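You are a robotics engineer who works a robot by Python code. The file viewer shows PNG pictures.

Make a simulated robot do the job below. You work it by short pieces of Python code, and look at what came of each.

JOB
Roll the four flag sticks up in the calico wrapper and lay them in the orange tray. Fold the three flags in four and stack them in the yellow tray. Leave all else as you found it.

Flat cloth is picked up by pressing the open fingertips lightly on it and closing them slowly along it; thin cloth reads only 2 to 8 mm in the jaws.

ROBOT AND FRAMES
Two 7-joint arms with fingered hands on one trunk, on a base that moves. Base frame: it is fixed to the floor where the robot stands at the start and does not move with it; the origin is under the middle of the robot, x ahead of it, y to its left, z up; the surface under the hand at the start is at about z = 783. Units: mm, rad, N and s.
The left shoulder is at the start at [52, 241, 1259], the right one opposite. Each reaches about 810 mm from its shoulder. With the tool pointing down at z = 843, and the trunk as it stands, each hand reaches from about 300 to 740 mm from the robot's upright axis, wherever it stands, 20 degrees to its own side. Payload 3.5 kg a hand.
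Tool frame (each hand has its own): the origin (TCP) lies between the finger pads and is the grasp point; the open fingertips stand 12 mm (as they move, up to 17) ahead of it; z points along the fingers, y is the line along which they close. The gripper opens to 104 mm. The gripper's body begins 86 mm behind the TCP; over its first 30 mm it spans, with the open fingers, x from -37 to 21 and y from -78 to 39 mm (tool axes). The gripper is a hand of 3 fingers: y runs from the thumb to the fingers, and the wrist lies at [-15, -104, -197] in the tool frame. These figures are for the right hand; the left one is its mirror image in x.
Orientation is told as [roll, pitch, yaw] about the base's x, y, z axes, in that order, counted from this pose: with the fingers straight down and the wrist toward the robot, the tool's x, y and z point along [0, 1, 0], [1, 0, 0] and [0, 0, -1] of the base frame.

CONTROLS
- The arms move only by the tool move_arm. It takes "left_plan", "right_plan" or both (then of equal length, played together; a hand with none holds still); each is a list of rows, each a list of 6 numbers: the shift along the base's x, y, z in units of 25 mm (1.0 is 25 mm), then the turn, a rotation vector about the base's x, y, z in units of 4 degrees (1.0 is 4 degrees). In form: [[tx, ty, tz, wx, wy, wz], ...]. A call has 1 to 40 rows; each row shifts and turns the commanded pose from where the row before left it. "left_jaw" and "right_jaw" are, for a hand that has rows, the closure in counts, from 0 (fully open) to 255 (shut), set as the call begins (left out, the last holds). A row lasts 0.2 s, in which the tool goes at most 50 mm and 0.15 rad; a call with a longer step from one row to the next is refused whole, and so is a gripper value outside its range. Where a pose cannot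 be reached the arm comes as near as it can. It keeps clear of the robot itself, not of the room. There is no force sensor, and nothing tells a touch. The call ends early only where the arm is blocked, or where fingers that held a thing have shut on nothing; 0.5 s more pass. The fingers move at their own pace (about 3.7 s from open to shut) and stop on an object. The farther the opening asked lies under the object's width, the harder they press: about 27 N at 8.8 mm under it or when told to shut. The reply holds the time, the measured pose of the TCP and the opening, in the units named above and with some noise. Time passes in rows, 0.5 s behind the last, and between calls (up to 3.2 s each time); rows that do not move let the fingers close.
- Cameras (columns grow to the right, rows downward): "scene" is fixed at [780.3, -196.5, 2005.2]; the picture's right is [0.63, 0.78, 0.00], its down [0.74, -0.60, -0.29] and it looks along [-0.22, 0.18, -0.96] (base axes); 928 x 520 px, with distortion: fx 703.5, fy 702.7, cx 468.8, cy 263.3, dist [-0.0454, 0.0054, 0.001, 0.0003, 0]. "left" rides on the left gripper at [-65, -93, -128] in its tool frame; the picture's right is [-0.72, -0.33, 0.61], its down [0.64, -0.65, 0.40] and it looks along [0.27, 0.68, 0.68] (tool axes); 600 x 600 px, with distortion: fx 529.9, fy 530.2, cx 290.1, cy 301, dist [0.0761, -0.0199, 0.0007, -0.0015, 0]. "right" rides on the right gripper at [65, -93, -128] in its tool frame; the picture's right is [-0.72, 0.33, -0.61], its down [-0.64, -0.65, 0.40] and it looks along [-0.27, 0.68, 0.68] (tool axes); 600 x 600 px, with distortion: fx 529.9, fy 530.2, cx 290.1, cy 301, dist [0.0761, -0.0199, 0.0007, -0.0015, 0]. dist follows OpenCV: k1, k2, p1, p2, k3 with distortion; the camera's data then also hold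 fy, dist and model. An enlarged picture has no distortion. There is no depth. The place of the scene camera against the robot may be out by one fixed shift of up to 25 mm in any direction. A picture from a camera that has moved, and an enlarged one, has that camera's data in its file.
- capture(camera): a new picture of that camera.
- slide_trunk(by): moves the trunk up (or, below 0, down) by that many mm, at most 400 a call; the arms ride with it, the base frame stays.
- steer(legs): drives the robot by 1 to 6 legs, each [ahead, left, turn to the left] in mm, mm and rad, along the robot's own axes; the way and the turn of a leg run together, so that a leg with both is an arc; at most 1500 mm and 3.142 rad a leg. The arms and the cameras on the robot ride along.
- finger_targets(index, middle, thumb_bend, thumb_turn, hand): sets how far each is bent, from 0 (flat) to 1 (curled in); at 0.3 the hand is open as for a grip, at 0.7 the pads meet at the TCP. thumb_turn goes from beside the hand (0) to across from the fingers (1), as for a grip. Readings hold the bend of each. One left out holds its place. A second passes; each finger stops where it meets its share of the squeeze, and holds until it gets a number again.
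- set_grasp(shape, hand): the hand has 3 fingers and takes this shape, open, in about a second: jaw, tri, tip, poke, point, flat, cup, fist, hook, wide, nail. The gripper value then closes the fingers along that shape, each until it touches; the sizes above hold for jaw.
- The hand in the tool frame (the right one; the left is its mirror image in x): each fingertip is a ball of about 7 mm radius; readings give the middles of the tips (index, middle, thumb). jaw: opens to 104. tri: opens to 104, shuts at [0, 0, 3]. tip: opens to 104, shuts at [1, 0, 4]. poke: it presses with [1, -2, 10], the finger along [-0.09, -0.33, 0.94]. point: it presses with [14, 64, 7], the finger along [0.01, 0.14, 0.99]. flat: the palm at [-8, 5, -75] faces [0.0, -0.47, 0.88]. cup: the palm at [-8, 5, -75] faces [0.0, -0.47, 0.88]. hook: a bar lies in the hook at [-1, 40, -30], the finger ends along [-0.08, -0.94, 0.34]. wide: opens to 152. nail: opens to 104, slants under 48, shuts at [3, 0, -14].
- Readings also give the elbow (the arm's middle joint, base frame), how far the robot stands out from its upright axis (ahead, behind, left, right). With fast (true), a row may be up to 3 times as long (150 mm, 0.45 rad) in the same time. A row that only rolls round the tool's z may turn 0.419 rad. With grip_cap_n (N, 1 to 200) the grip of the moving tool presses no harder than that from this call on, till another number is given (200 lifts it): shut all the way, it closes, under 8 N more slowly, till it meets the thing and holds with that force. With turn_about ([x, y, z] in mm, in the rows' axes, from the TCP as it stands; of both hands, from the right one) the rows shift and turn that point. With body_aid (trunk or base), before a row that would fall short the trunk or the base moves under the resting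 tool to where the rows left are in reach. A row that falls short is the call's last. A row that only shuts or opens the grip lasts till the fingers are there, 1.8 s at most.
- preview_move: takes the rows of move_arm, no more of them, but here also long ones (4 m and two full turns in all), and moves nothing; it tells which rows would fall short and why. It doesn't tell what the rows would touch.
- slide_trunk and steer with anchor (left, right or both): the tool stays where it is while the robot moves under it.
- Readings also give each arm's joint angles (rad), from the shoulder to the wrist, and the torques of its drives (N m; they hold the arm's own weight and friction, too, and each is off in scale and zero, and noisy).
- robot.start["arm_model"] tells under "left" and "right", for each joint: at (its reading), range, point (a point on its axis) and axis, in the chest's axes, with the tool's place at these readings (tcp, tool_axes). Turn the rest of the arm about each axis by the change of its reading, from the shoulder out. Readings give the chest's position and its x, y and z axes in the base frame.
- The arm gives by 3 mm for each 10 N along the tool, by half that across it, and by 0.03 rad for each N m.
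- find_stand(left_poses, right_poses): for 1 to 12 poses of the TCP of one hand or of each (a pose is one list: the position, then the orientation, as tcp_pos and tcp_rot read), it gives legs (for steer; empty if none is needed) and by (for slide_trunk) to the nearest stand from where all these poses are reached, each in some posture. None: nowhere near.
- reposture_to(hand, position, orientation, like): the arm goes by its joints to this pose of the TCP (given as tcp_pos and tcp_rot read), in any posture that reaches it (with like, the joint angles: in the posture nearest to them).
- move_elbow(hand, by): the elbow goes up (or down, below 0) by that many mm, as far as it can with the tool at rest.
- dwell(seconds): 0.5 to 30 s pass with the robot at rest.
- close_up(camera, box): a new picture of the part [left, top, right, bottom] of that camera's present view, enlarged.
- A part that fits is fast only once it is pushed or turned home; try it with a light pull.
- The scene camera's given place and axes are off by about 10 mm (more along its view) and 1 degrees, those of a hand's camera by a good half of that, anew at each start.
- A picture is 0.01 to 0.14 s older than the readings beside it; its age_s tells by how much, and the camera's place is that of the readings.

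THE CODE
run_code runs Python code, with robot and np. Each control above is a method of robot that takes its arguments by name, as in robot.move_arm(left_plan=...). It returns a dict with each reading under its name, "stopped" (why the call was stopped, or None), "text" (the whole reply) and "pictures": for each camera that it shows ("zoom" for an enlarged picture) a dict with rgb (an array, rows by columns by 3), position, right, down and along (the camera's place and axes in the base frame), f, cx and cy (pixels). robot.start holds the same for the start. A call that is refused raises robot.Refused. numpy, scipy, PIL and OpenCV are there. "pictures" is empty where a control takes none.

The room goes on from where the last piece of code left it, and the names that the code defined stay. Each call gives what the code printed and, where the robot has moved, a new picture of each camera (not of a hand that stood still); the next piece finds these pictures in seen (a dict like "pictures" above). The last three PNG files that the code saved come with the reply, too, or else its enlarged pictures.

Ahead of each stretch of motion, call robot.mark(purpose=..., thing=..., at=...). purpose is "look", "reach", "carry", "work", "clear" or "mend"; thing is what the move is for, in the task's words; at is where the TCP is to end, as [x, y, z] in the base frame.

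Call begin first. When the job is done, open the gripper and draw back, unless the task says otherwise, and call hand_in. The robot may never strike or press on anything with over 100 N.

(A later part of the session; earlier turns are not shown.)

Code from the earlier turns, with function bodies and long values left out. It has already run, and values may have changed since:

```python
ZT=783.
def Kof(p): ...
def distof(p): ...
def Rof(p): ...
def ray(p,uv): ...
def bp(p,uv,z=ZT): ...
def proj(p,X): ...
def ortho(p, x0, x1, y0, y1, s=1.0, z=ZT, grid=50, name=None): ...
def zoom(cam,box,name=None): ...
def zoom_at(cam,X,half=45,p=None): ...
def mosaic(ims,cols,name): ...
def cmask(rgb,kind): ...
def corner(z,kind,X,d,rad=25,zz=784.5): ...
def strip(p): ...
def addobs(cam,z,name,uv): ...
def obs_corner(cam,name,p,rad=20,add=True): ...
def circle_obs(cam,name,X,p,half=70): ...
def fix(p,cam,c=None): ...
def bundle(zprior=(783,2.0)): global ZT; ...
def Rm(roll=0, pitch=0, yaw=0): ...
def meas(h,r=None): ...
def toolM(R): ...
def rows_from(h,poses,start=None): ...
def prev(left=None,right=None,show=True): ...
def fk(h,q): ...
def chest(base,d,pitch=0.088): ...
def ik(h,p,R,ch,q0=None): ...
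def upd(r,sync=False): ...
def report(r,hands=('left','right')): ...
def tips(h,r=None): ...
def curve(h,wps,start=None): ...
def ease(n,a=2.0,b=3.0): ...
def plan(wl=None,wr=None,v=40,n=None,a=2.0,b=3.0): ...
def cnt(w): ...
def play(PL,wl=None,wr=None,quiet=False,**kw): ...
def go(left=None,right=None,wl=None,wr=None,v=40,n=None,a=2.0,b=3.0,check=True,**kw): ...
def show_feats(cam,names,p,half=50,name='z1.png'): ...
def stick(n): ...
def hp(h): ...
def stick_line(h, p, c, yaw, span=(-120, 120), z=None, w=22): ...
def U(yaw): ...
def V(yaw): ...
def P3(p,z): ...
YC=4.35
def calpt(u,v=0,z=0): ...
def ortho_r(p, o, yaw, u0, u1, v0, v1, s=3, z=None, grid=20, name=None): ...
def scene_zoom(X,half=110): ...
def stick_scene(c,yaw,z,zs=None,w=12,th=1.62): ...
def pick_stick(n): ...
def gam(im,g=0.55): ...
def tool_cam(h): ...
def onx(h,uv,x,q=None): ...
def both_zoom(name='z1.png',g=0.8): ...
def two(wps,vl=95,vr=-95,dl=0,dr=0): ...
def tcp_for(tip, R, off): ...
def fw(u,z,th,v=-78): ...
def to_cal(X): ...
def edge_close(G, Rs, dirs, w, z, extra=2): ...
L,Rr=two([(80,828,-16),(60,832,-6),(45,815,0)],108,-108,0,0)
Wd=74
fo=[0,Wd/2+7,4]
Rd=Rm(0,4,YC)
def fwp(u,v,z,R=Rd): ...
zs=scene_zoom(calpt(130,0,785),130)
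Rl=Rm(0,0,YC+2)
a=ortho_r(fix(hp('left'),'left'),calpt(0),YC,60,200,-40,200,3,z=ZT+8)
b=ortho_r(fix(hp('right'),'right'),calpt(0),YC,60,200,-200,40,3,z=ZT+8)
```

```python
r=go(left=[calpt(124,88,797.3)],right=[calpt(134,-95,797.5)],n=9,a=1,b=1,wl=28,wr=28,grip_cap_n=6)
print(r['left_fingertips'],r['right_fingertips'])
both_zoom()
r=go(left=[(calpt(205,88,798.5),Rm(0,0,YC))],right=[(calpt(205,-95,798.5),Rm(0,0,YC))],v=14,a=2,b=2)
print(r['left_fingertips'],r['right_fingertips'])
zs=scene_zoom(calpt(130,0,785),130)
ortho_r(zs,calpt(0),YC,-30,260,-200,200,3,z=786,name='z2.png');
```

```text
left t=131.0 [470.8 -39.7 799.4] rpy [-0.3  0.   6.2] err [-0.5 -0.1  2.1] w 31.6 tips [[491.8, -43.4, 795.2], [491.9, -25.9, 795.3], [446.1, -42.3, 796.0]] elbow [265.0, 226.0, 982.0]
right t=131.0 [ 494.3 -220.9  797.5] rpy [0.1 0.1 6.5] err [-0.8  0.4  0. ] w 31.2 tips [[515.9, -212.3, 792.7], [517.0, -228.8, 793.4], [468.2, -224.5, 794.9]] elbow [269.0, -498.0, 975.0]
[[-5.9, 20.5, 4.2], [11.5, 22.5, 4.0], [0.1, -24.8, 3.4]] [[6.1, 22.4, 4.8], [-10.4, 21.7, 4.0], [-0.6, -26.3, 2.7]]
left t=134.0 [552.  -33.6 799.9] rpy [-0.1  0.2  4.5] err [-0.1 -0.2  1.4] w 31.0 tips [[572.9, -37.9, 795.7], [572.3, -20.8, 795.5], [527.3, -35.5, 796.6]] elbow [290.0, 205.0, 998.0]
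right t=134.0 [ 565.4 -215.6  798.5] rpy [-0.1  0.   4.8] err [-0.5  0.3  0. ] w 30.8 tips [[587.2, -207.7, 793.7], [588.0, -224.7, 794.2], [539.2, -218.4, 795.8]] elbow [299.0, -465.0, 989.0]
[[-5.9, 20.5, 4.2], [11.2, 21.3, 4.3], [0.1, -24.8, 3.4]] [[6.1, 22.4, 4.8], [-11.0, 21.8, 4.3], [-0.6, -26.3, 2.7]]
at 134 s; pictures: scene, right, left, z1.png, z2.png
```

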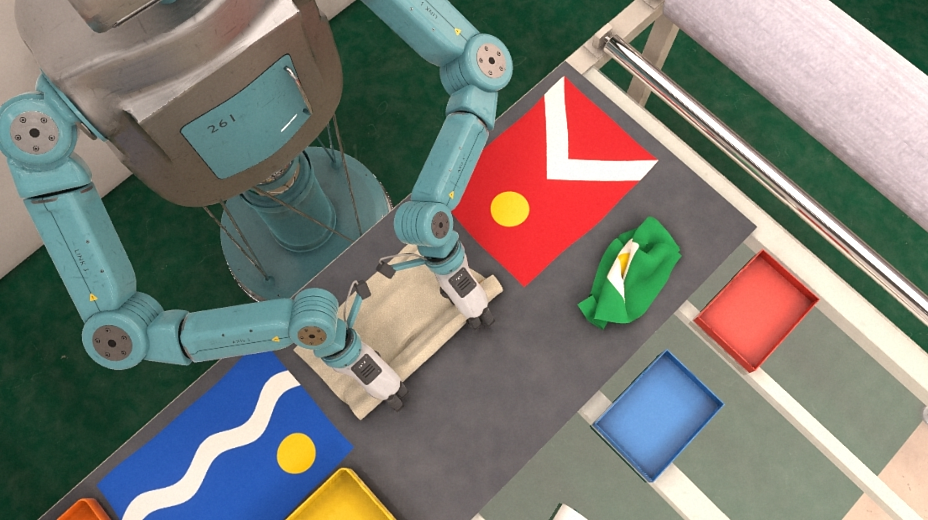

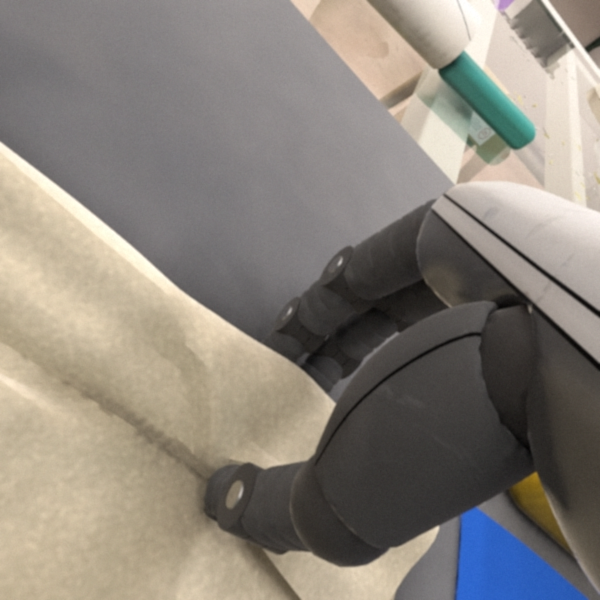

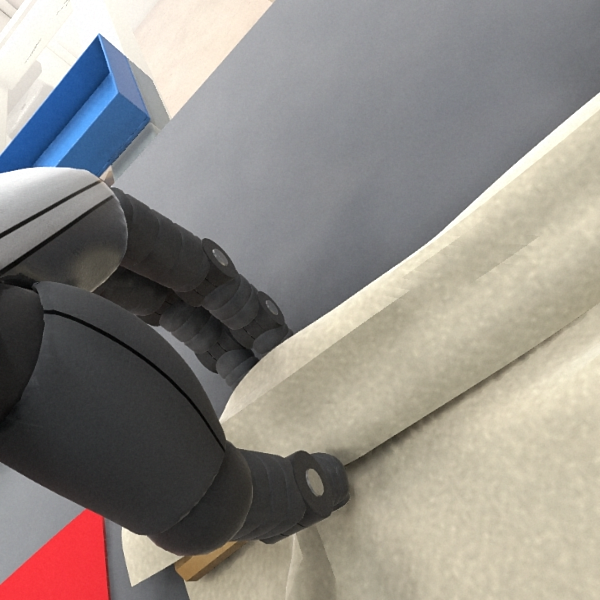

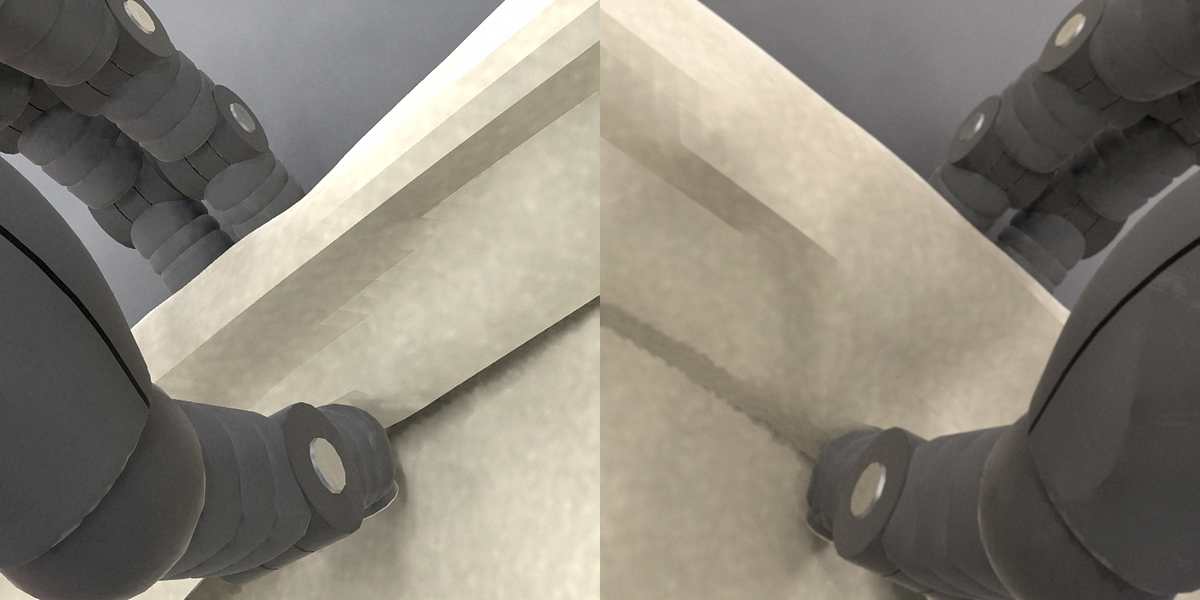

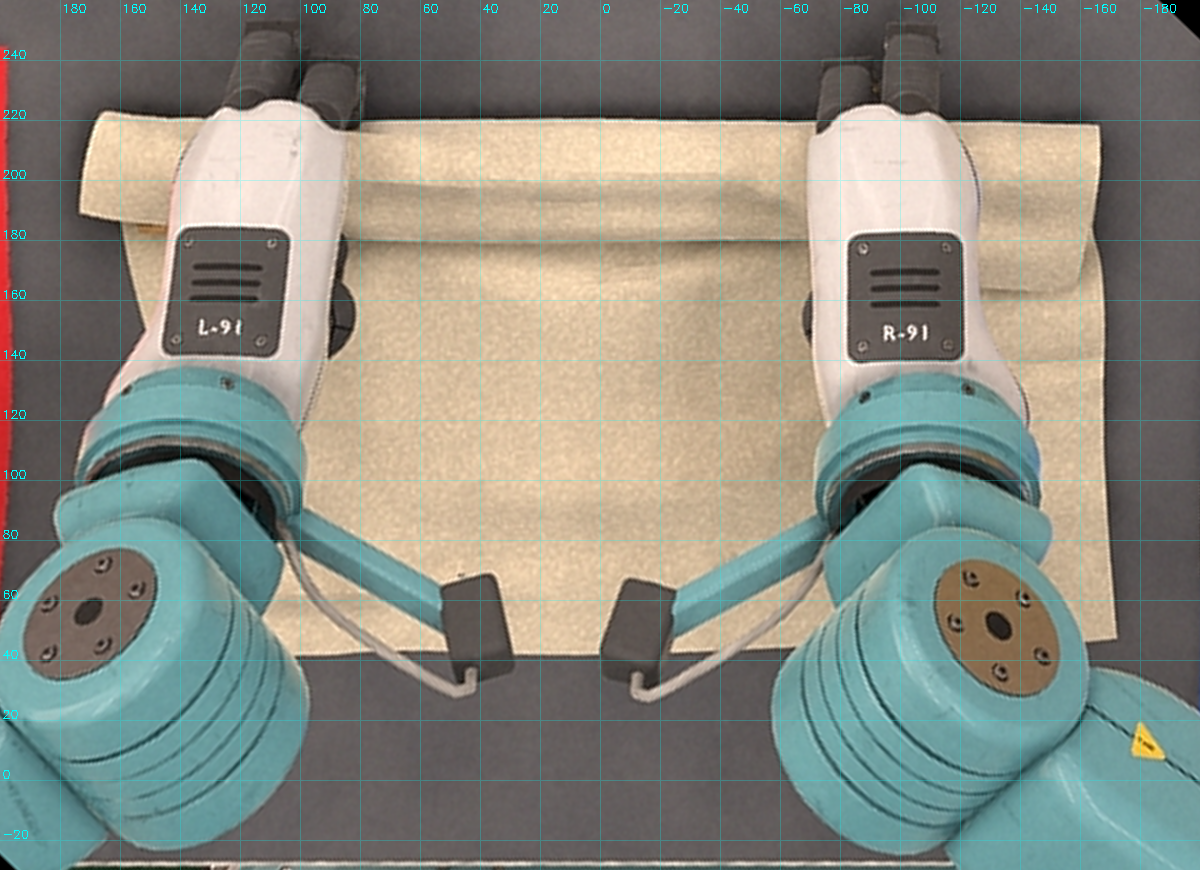

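```python
r=go(left=[calpt(205,88,799)],right=[calpt(205,-95,799)],n=3,a=1,b=1,wl=54,wr=54,grip_cap_n=200)
W2=52
uN=43-8+(W2/2+8)
robot.mark(purpose='reach',thing='calico wrapper',at=calpt(uN,100,794).tolist())
Rp=Rm(0,-0.4,YC)
r=go(left=[(calpt(203,88,825),Rp),(calpt(175,90,838),Rp),(calpt(uN+15,100,825),Rp),(calpt(uN,100,808),Rp)],right=[(calpt(203,-95,825),Rp),(calpt(175,-96,838),Rp),(calpt(uN+15,-100,825),Rp),(calpt(uN,-100,808),Rp)],v=30)
zs=scene_zoom(calpt(130,0,785),130)
ortho_r(zs,calpt(0),YC,-10,250,-200,200,3,z=786,name='z2.png')
a=ortho_r(fix(hp('left'),'left'),calpt(0),YC,0,240,-40,200,3,z=ZT+1.5); b=ortho_r(fix(hp('right'),'right'),calpt(0),YC,0,240,-200,40,3,z=ZT+1.5)
mosaic([a,b],2,'z1.png')
```

```text
left t=139.3 [552.6 -32.9 799. ] rpy [-0.1  0.2  4.5] err [0.5 0.5 0. ] w 52.2 tips [[585.7, -36.6, 794.0], [585.6, -19.0, 794.5], [517.8, -35.6, 796.0]] elbow [290.0, 205.0, 998.0]
right t=139.3 [ 565.5 -215.9  798.6] rpy [-0.1  0.   4.7] err [-0.4  0.  -0.4] w 53.2 tips [[598.1, -207.3, 793.9], [600.2, -224.1, 794.8], [531.1, -218.5, 795.3]] elbow [298.0, -466.0, 989.0]
left t=141.6 [416.1 -31.2 808.2] rpy [-0.1 -0.3  4.5] err [0.6 0.6 0.2] w 52.2 tips [[449.2, -34.9, 803.5], [449.1, -17.3, 803.9], [381.3, -33.8, 804.9]] elbow [247.0, 247.0, 976.0]
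right t=141.6 [ 430.3 -231.2  807.1] rpy [ 0.  -0.3  4.4] err [-0.4  0.  -0.9] w 53.2 tips [[463.0, -222.8, 802.6], [465.0, -239.6, 803.5], [395.9, -233.7, 803.6]] elbow [245.0, -520.0, 969.0]
at 142 s; pictures: scene, right, left, z2.png, z1.png
```

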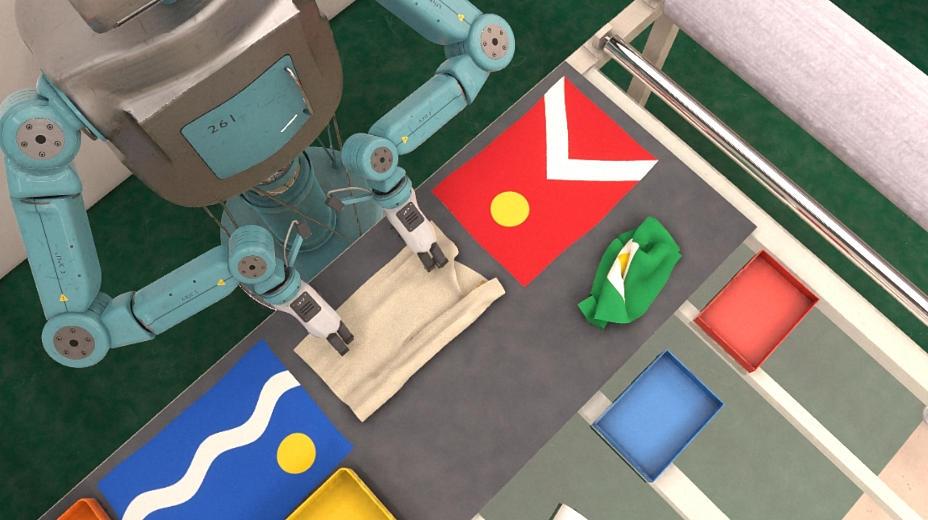

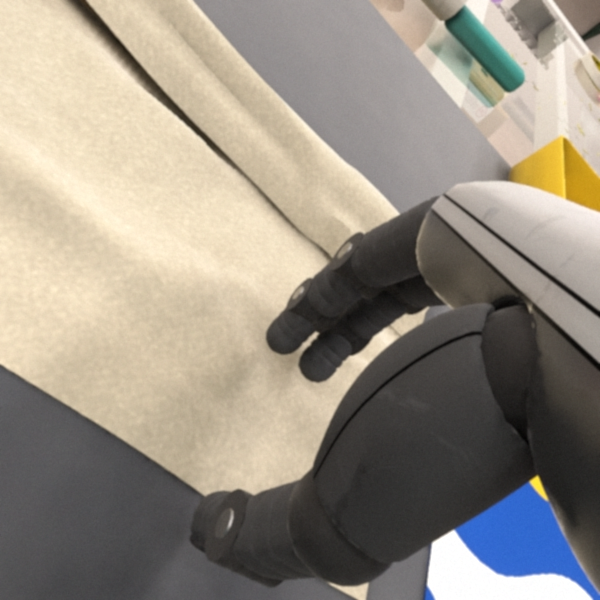

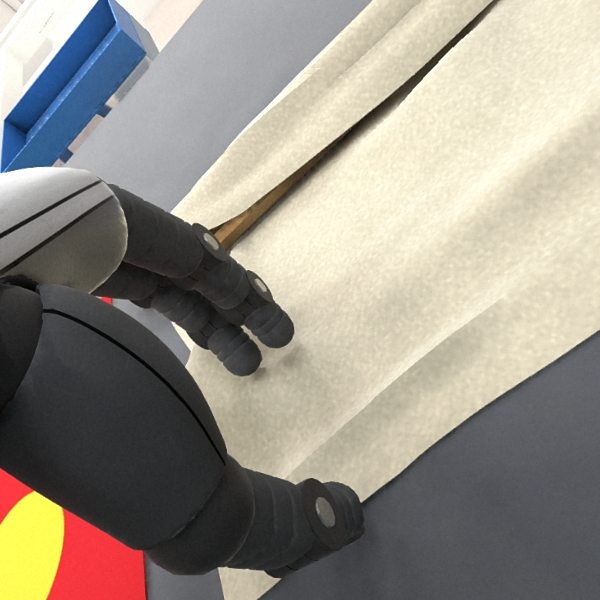

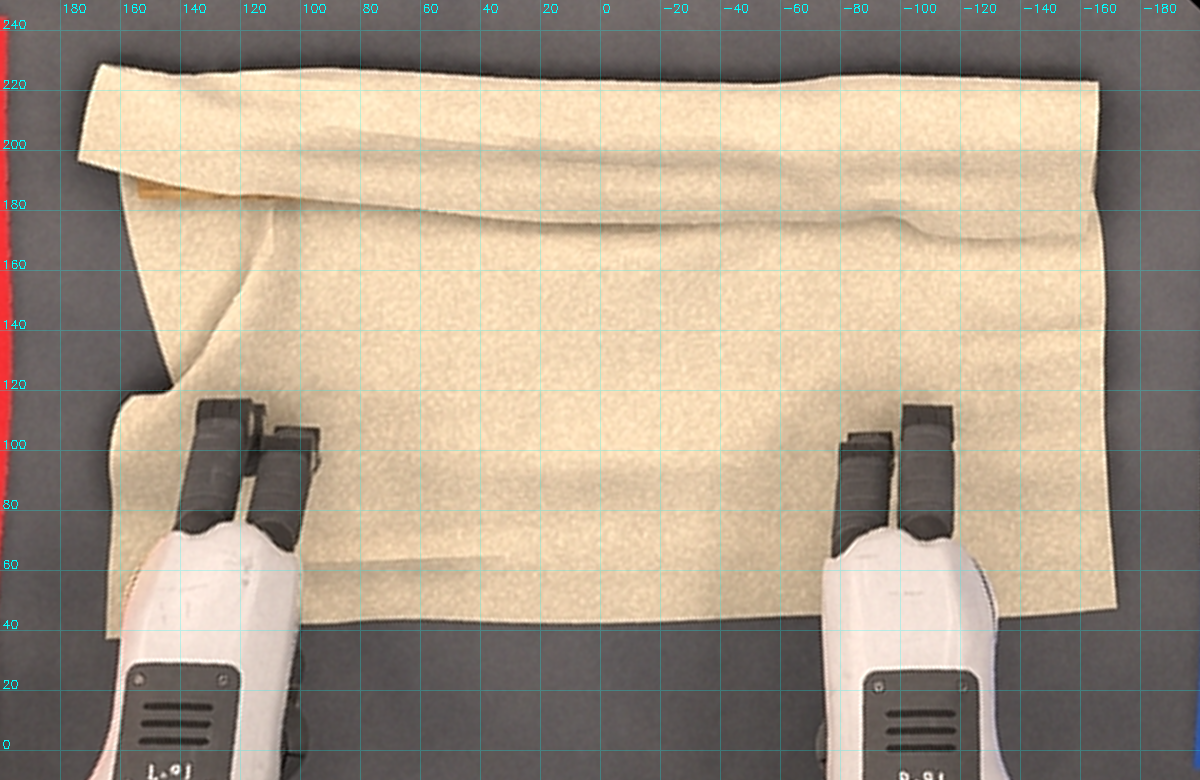

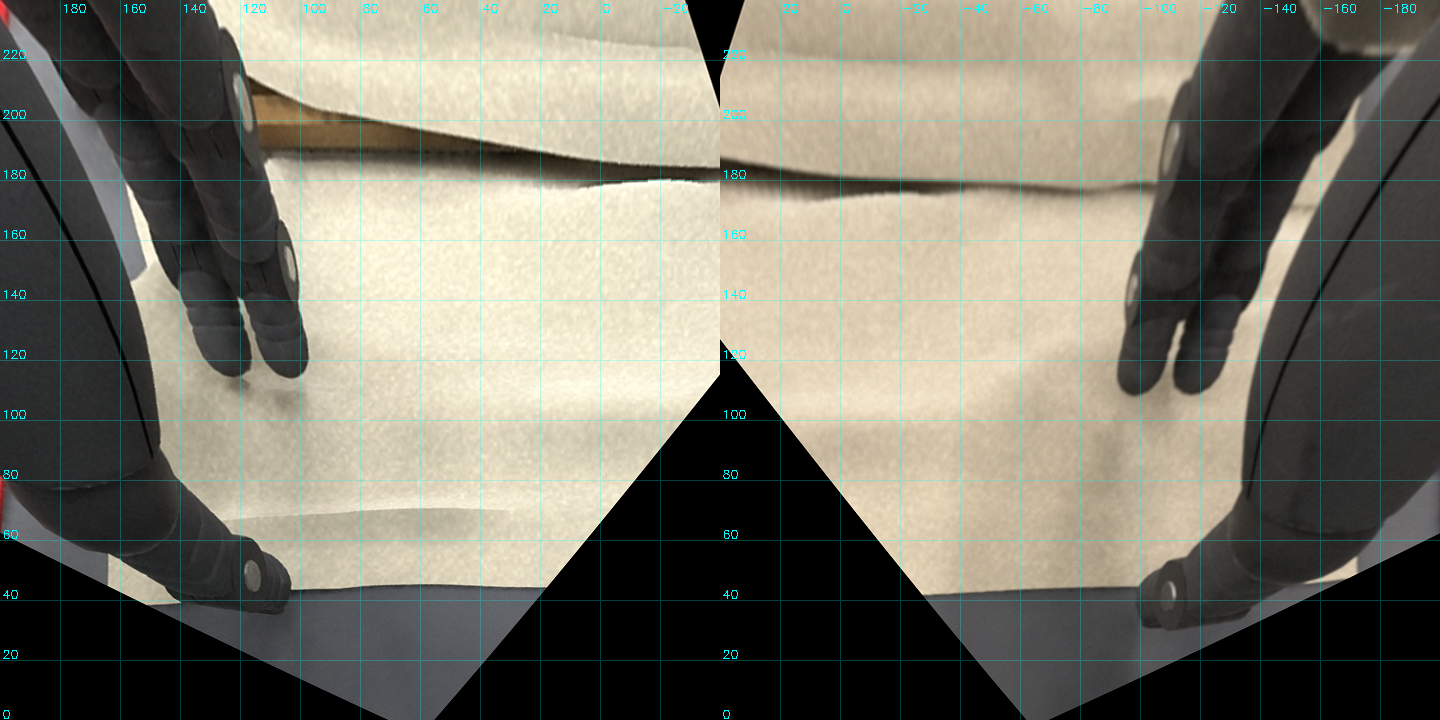

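```python
G={'left':calpt(uN-1,100),'right':calpt(uN+2,-100)}
r=go(left=[P3(G['left'],793.0)],right=[P3(G['right'],793.2)],v=7,b=2)
r=edge_close(G,{'left':Rp,'right':Rp},{'left':U(YC)*0.9,'right':U(YC)*0.9},52,793.0)
both_zoom('z3.png')
robot.mark(purpose='work',thing='calico wrapper',at=calpt(245,100,810).tolist())
r=go(left=[(calpt(98,100,822),Rm(0,2,YC))],right=[(calpt(100,-100,822),Rm(0,2,YC))],v=9,a=2,b=1)
print(r['left_fingertips'],r['right_fingertips'])
both_zoom()
zs=scene_zoom(calpt(130,0,785),130)
ortho_r(zs,calpt(0),YC,0,260,-200,200,3,z=795,name='z2.png');
```

```text
left t=142.9 [415.4 -31.3 794.8] rpy [-0.2 -0.5  4.5] err [0.9 0.6 1.8] w 52.4 tips [[448.5, -35.0, 790.2], [448.4, -17.4, 790.7], [380.6, -34.0, 791.4]] elbow [242.0, 247.0, 972.0]
right t=142.9 [ 432.  -230.6  794.5] rpy [ 0.1 -0.3  4.4] err [-0.7  0.5  1.3] w 53.2 tips [[464.7, -222.2, 790.0], [466.7, -239.0, 790.8], [397.6, -233.0, 791.0]] elbow [242.0, -519.0, 965.0]
left t=145.5 [435.7 -30.6 796.3] rpy [-0.3 -0.3  4.4] err [-0.4 -0.4  3.3] w 0.0 tips [[438.3, -36.5, 792.0], [436.0, -19.1, 791.5], [424.7, -31.9, 792.0]] elbow [248.0, 244.0, 976.0]
right t=145.5 [ 452.8 -228.3  795.9] rpy [ 0.2 -0.2  4.5] err [-1.4  1.1  2.9] w 0.0 tips [[453.1, -222.7, 792.1], [454.2, -239.3, 792.5], [440.6, -229.6, 791.3]] elbow [253.0, -514.0, 971.0]
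left [[-6.1, 2.1, 4.3], [11.5, 1.2, 4.7], [-0.4, -11.1, 4.2]]
right [[5.6, 0.7, 3.8], [-11.1, 0.5, 3.4], [-0.4, -12.3, 4.6]]
left t=147.2 [444.8 -29.1 822.3] rpy [-0.2  1.9  4.4] err [0.3 0.5 0.3] w 0.0 tips [[446.3, -35.1, 818.8], [445.4, -19.2, 817.2], [434.6, -29.4, 818.6]] elbow [262.0, 244.0, 990.0]
right t=147.2 [ 461.3 -228.1  821.5] rpy [-0.1  1.8  4.5] err [-0.3  0.8 -0.5] w 0.0 tips [[461.4, -222.5, 817.7], [459.7, -239.5, 819.1], [451.0, -228.3, 818.0]] elbow [266.0, -509.0, 980.0]
[[-6.1, 1.1, 3.5], [9.8, 1.5, 5.0], [0.5, -10.1, 4.0]] [[5.6, 0.7, 3.8], [-11.2, -2.4, 2.5], [0.6, -10.2, 3.8]]
at 147 s; pictures: scene, right, left, z3.png, z1.png, z2.png
```

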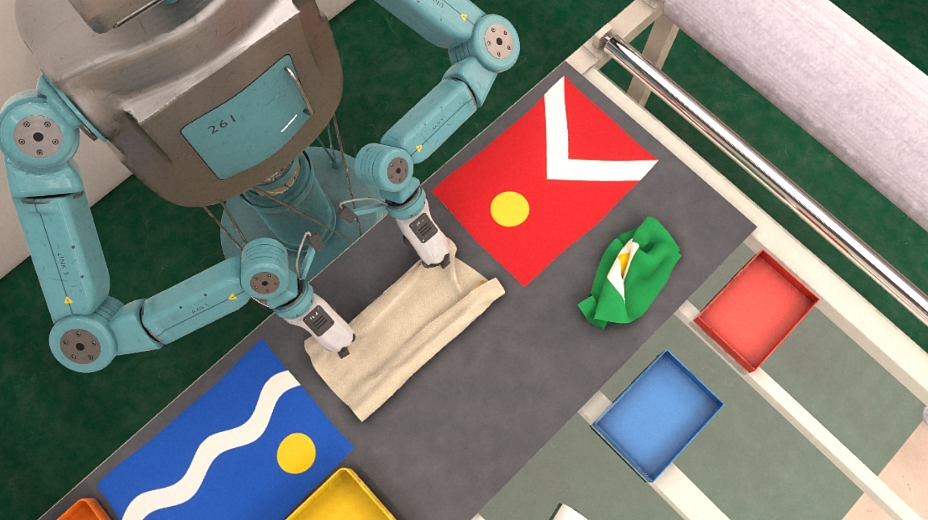

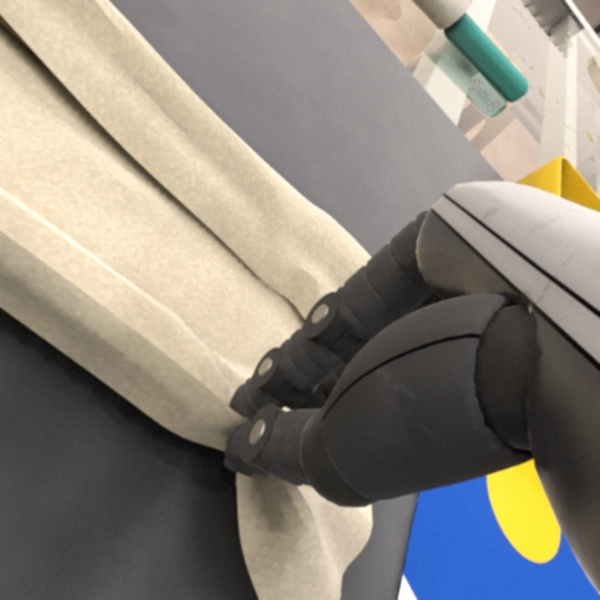

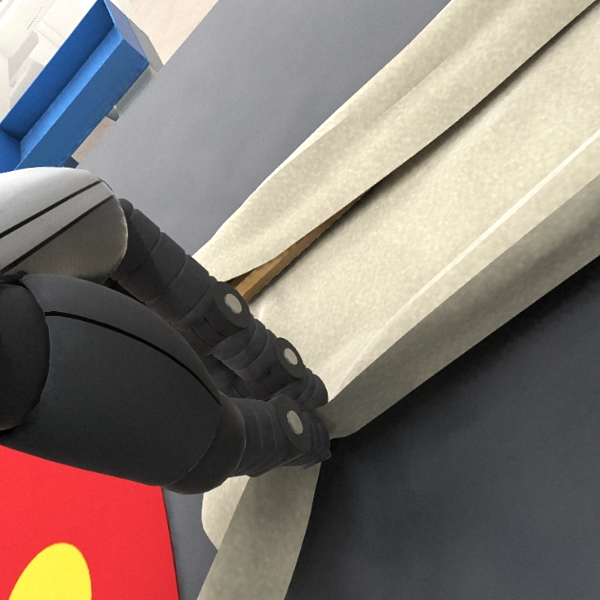

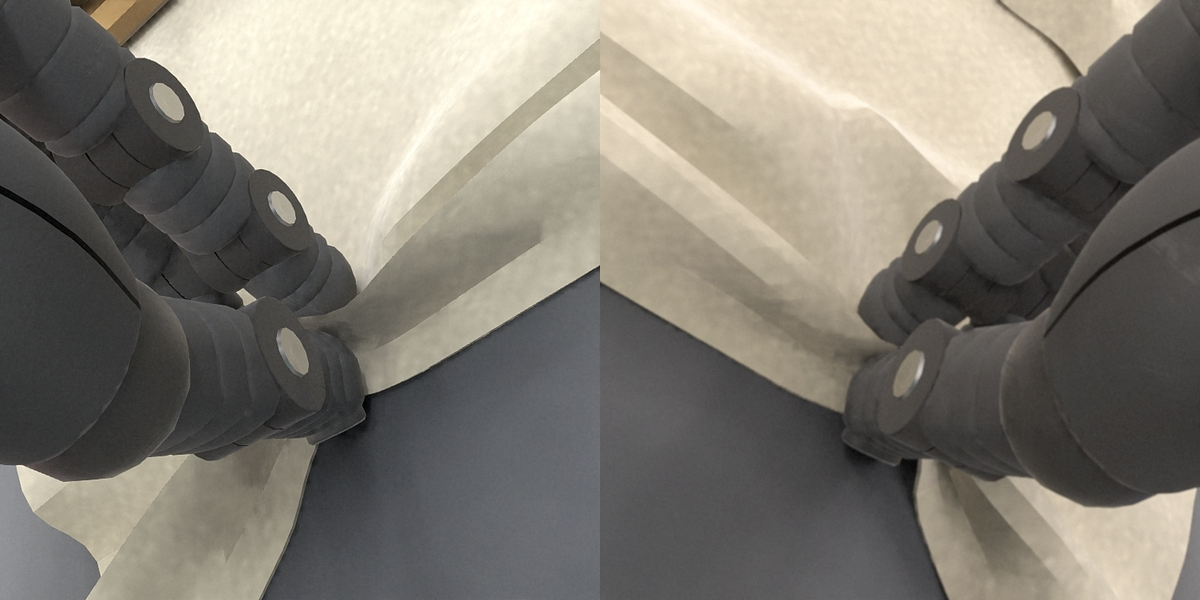

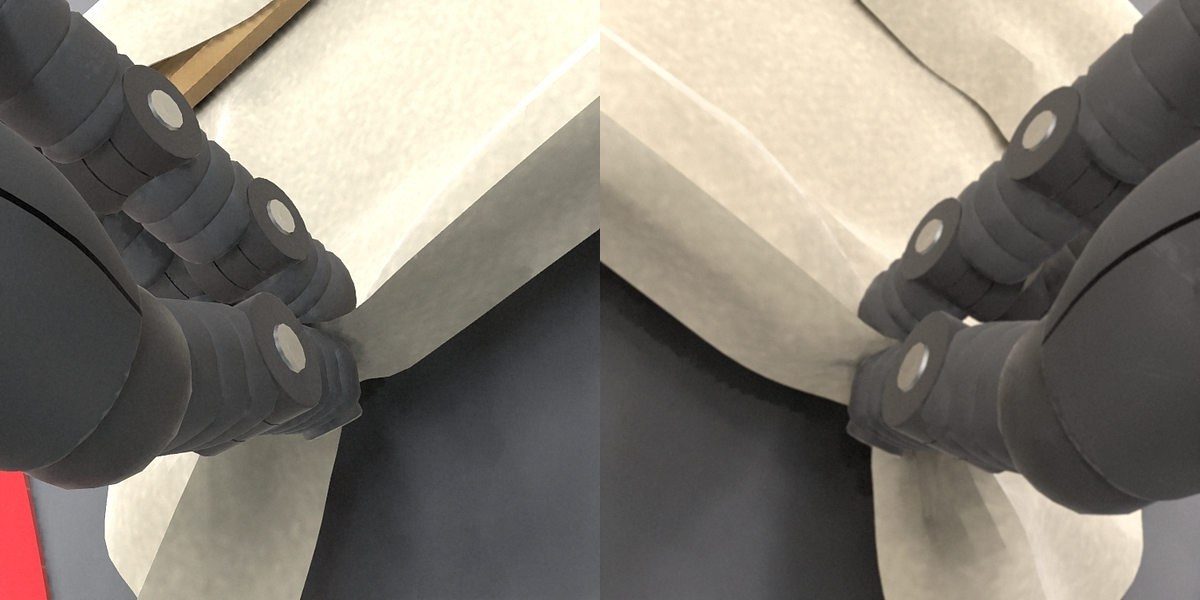

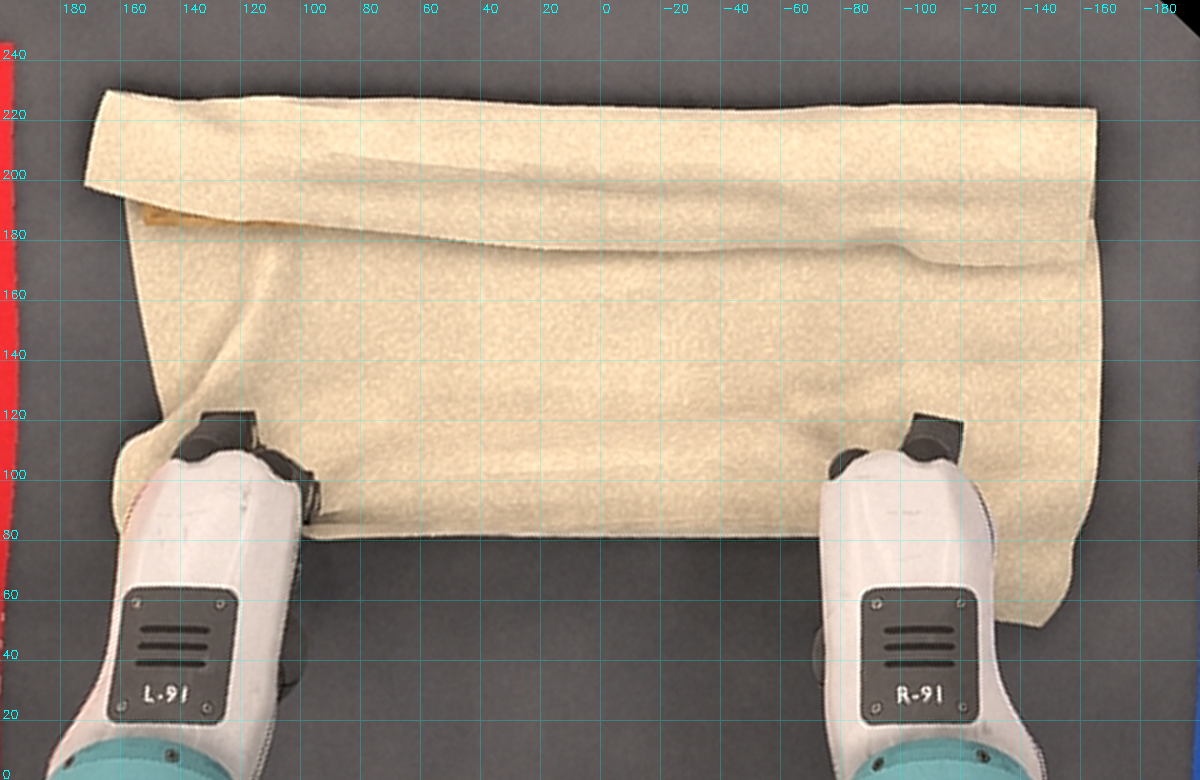

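```python
L,Rr=two([(125,848,-4),(170,862,-10),(215,850,-18),(243,822,-25),(251,805,-28)],103,-100,2,-2)
r=go(left=L,right=Rr,v=20,a=2,b=3)
both_zoom()
zs=scene_zoom(calpt(200,0,785),120)
ortho_r(zs,calpt(0),YC,130,330,-200,200,3,z=800,name='z2.png');
```

```text
left t=150.3 [598.8 -15.3 805.9] rpy [ 0.1 27.9  4.5] err [ 0.  -0.5  0.9] w 0.0 tips [[598.6, -21.4, 802.3], [597.0, -5.6, 800.8], [588.0, -15.6, 807.1]] elbow [343.0, 111.0, 1061.0]
right t=150.3 [ 609.7 -216.7  804.4] rpy [ 0.  28.   4.4] err [-0.5  0.9 -0.6] w 0.0 tips [[608.1, -211.2, 800.7], [607.3, -228.1, 803.3], [598.9, -216.9, 805.8]] elbow [358.0, -345.0, 1063.9]
at 150 s; pictures: scene, right, left, z1.png, z2.png
```

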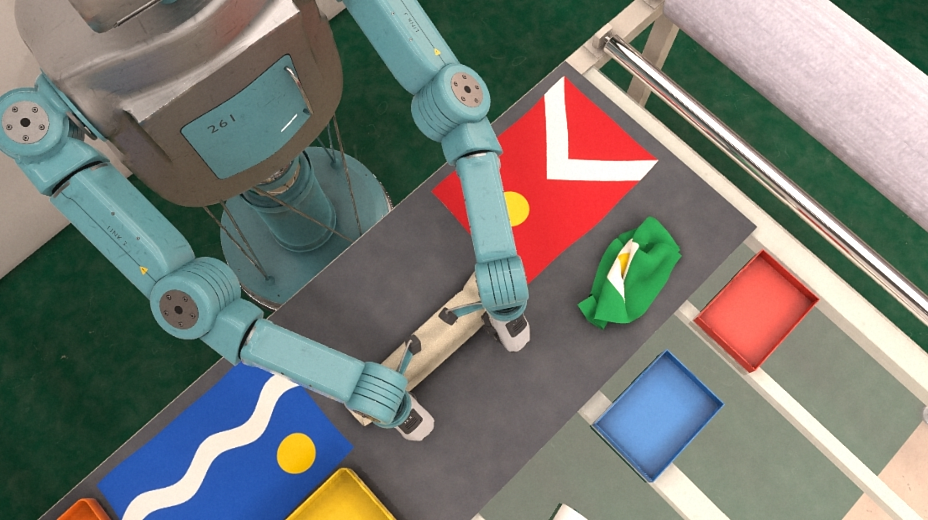

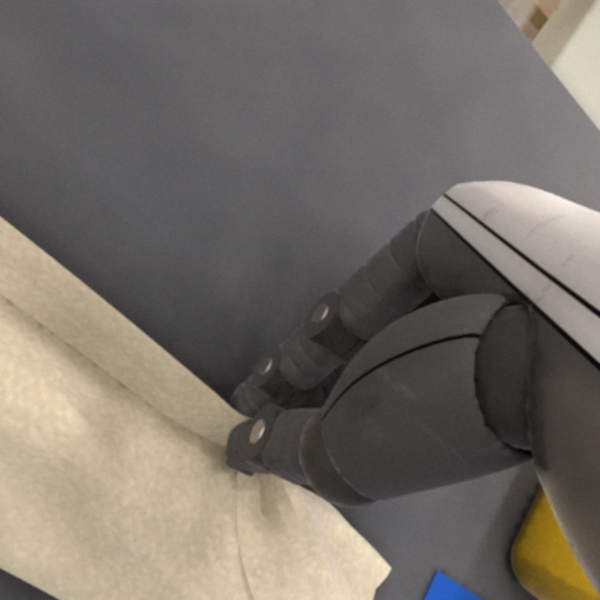

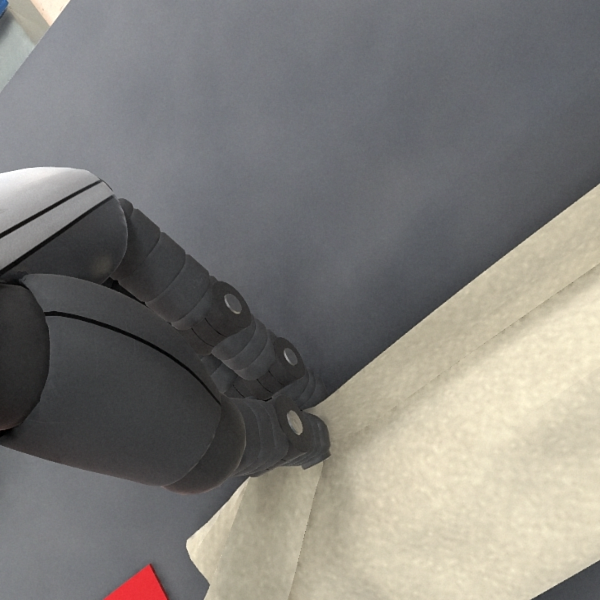

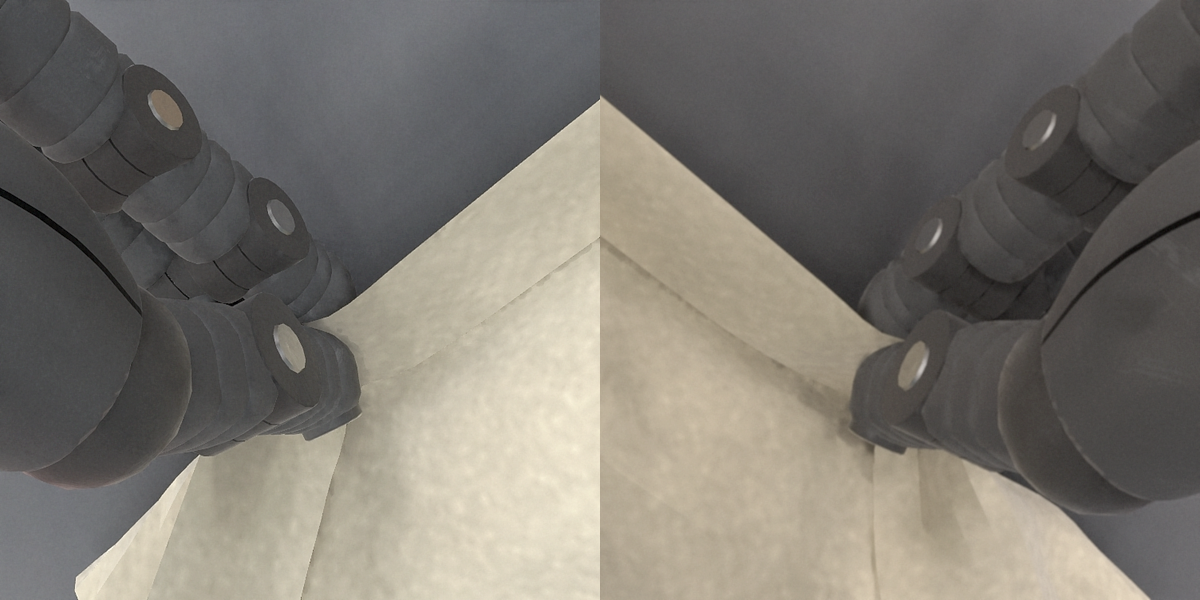

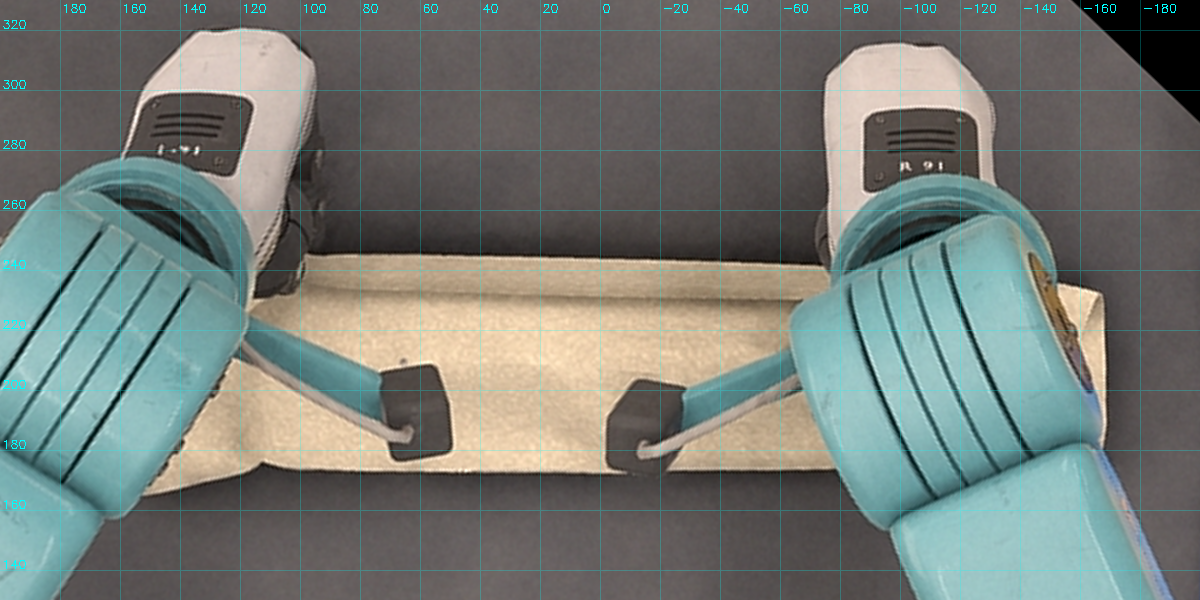

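```python
L,Rr=two([(268,801,-28)],104,-100,3,-3)
r=go(left=L,right=Rr,v=6,a=1.5,b=2)
both_zoom()
zs=scene_zoom(calpt(200,0,785),120)
ortho_r(zs,calpt(0),YC,130,330,-200,200,3,z=795,name='z2.png');
```

```text
right hand would fall short: row 4 (row 4: the arm is stretched; short by 3.0 mm and 0.0 rad; the last pose is in reach with the trunk moved by -100.0 mm; with body_aid the robot looks for a place from which the rows are in reach)
left fingertips at the last pose, as now bent (base frame): [[617.0, -19.0, 797.0], [615.0, -2.0, 797.0], [607.0, -13.0, 803.0]]
right fingertips at the last pose, as now bent (base frame): [[625.0, -210.0, 796.0], [623.0, -228.0, 799.0], [615.0, -217.0, 801.0]]
Traceback (most recent call last):
  File "code55", line 3, in <module>
    r=go(left=L,right=Rr,v=6,a=1.5,b=2)
  File "code9", line 63, in go
    if any('short' in k for k in r): print(r['text']); raise RuntimeError('preview short')
                                                       ^^^^^^^^^^^^^^^^^^^^^^^^^^^^^^^^^^^
RuntimeError: preview short
at 150 s; pictures: scene
```

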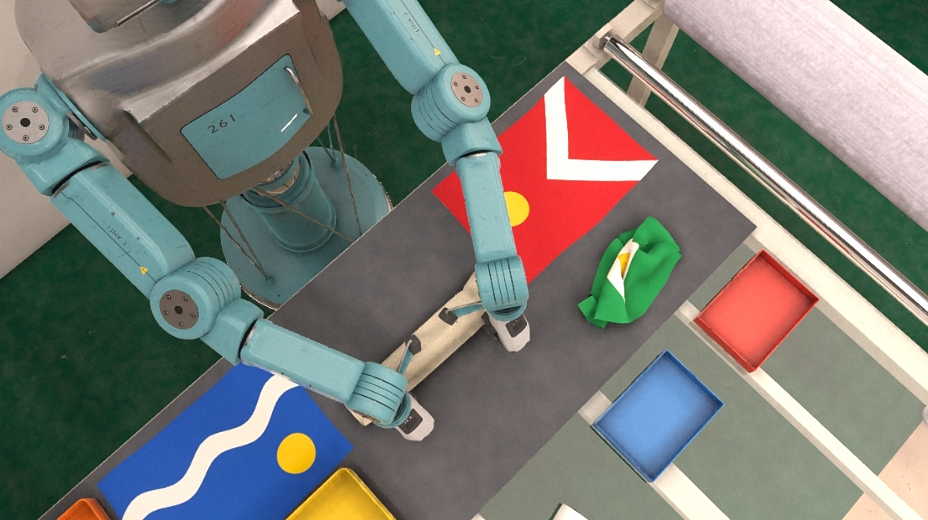

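```python
L,Rr=two([(268,801,-17)],104,-100,3,-3)
r=go(left=L,right=Rr,n=5,a=1.5,b=2)
both_zoom()
zs=scene_zoom(calpt(200,0,785),120)
ortho_r(zs,calpt(0),YC,130,330,-200,200,3,z=795,name='z2.png');
```

```text
left t=151.9 [616.6 -12.8 801.2] rpy [ 0.  17.2  4.5] err [-0.1 -0.3  0.2] w 0.0 tips [[617.1, -18.9, 797.5], [615.8, -3.0, 796.0], [605.8, -13.1, 800.4]] elbow [334.0, 142.0, 1046.0]
right t=151.9 [ 625.5 -215.   800.8] rpy [-0.1 17.1  4.2] err [-0.7  1.3 -0.2] w 0.0 tips [[624.6, -209.5, 797.0], [623.3, -226.4, 799.1], [614.6, -215.2, 800.2]] elbow [348.0, -381.0, 1039.0]
at 152 s; pictures: scene, right, left, z1.png, z2.png
```

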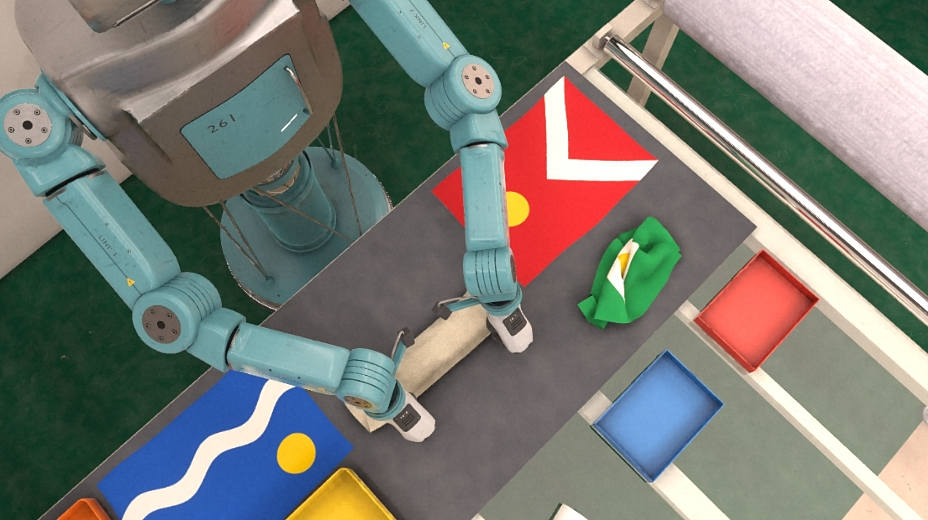

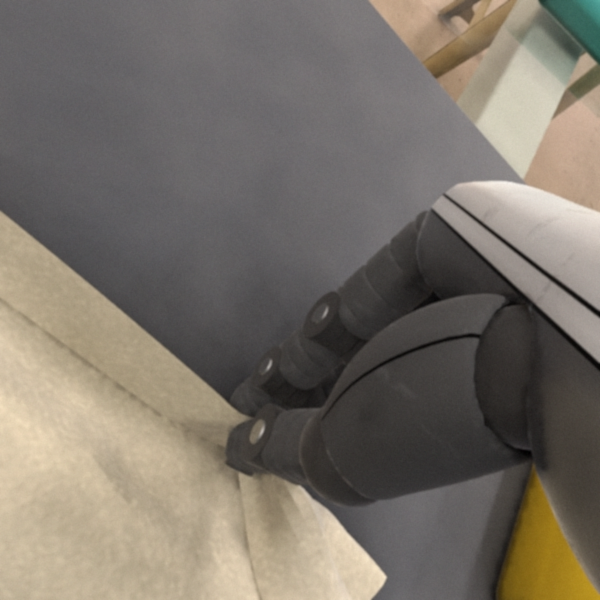

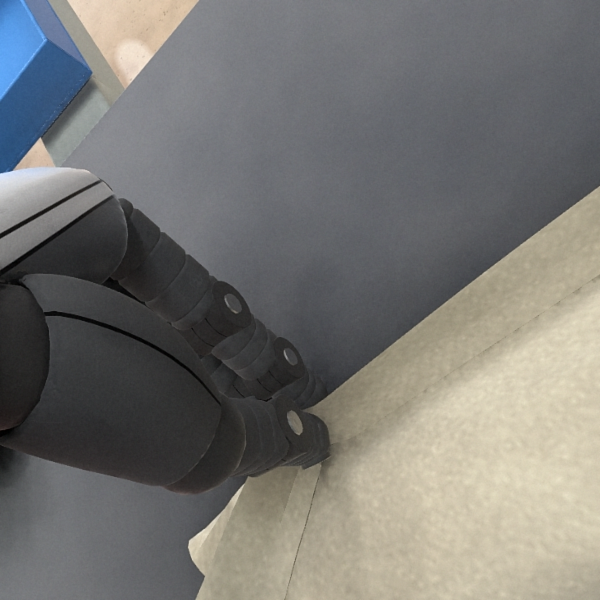

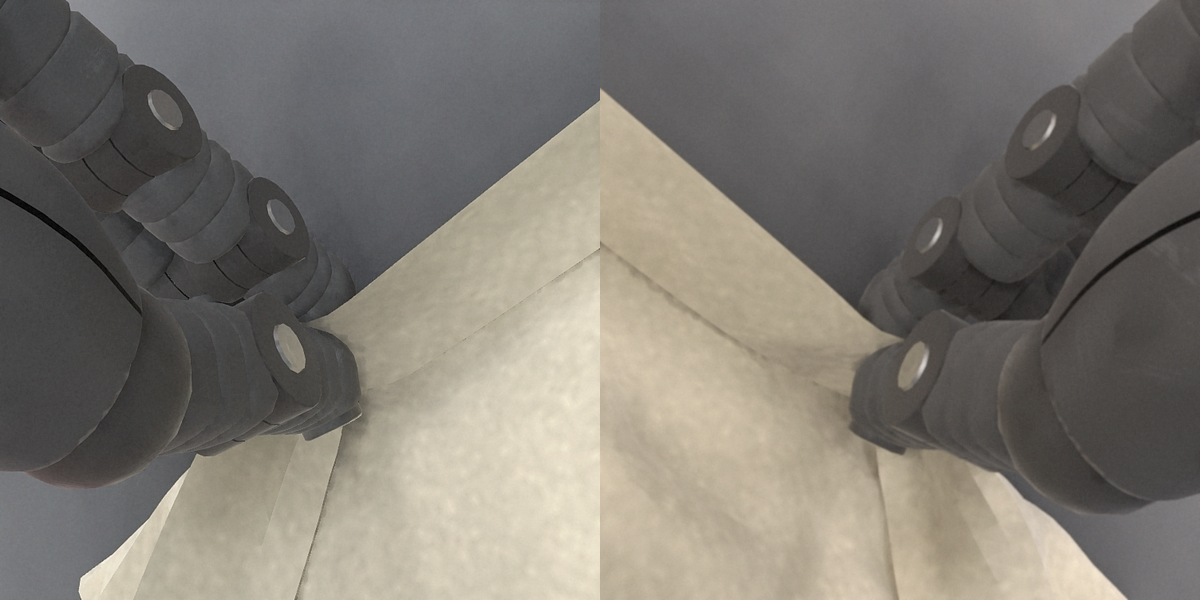

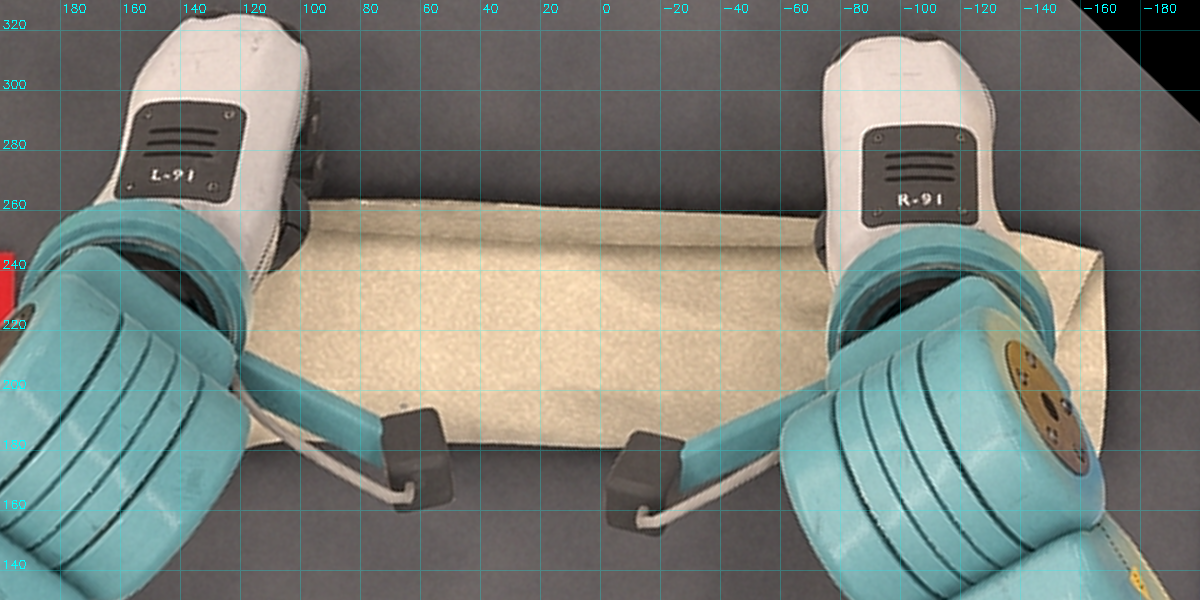

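```python
L,Rr=two([(270,802,-15)],104,-100,3,-3)
r=go(left=L,right=Rr,n=3,a=1,b=1,wl=24,wr=24)
to=[0,-20,3]
def thw(u,v,z,th): 
    R=Rm(0,-th,YC); return (tcp_for(calpt(u,v,z),R,to),R)
r=go(left=[thw(256,108,797,-4),thw(272,116,794,2),thw(300,128,794,5),thw(312,130,808,6)],right=[thw(250,-104,797,-4),thw(266,-112,794,2),thw(294,-124,794,5),thw(306,-126,808,6)],v=12,a=1.5,b=2)
both_zoom()
zs=scene_zoom(calpt(200,0,785),120)
ortho_r(zs,calpt(0),YC,130,330,-200,200,3,z=790,name='z2.png');
```

```text
left t=152.9 [618.4 -11.7 802.1] rpy [-0.1 15.3  4.5] err [-0.3  0.6  0.1] w 24.4 tips [[636.8, -15.8, 792.9], [635.6, 0.4, 793.8], [597.2, -13.7, 804.9]] elbow [332.0, 148.0, 1043.0]
right t=152.9 [ 628.  -216.6  800.7] rpy [-0.1 15.   4.4] err [-0.1 -0.4 -1.3] w 24.8 tips [[646.2, -209.6, 792.1], [646.7, -225.9, 791.6], [606.9, -218.4, 803.8]] elbow [346.0, -387.9, 1035.0]
left t=156.4 [675.4  18.3 813.8] rpy [ 0.  -5.8  4.4] err [0.3 0.3 0.7] w 25.8 tips [[694.8, 13.6, 811.9], [694.3, 30.5, 812.6], [655.7, 16.5, 808.9]] elbow [319.0, 178.0, 1030.0]
right t=156.4 [ 687.7 -237.1  812.2] rpy [ 0.  -5.7  4.4] err [-0.8  0.6 -0.9] w 24.4 tips [[706.7, -230.1, 810.0], [708.5, -246.2, 810.0], [668.1, -238.5, 807.1]] elbow [335.0, -418.0, 1023.0]
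at 156 s; pictures: scene, right, left, z1.png, z2.png
```

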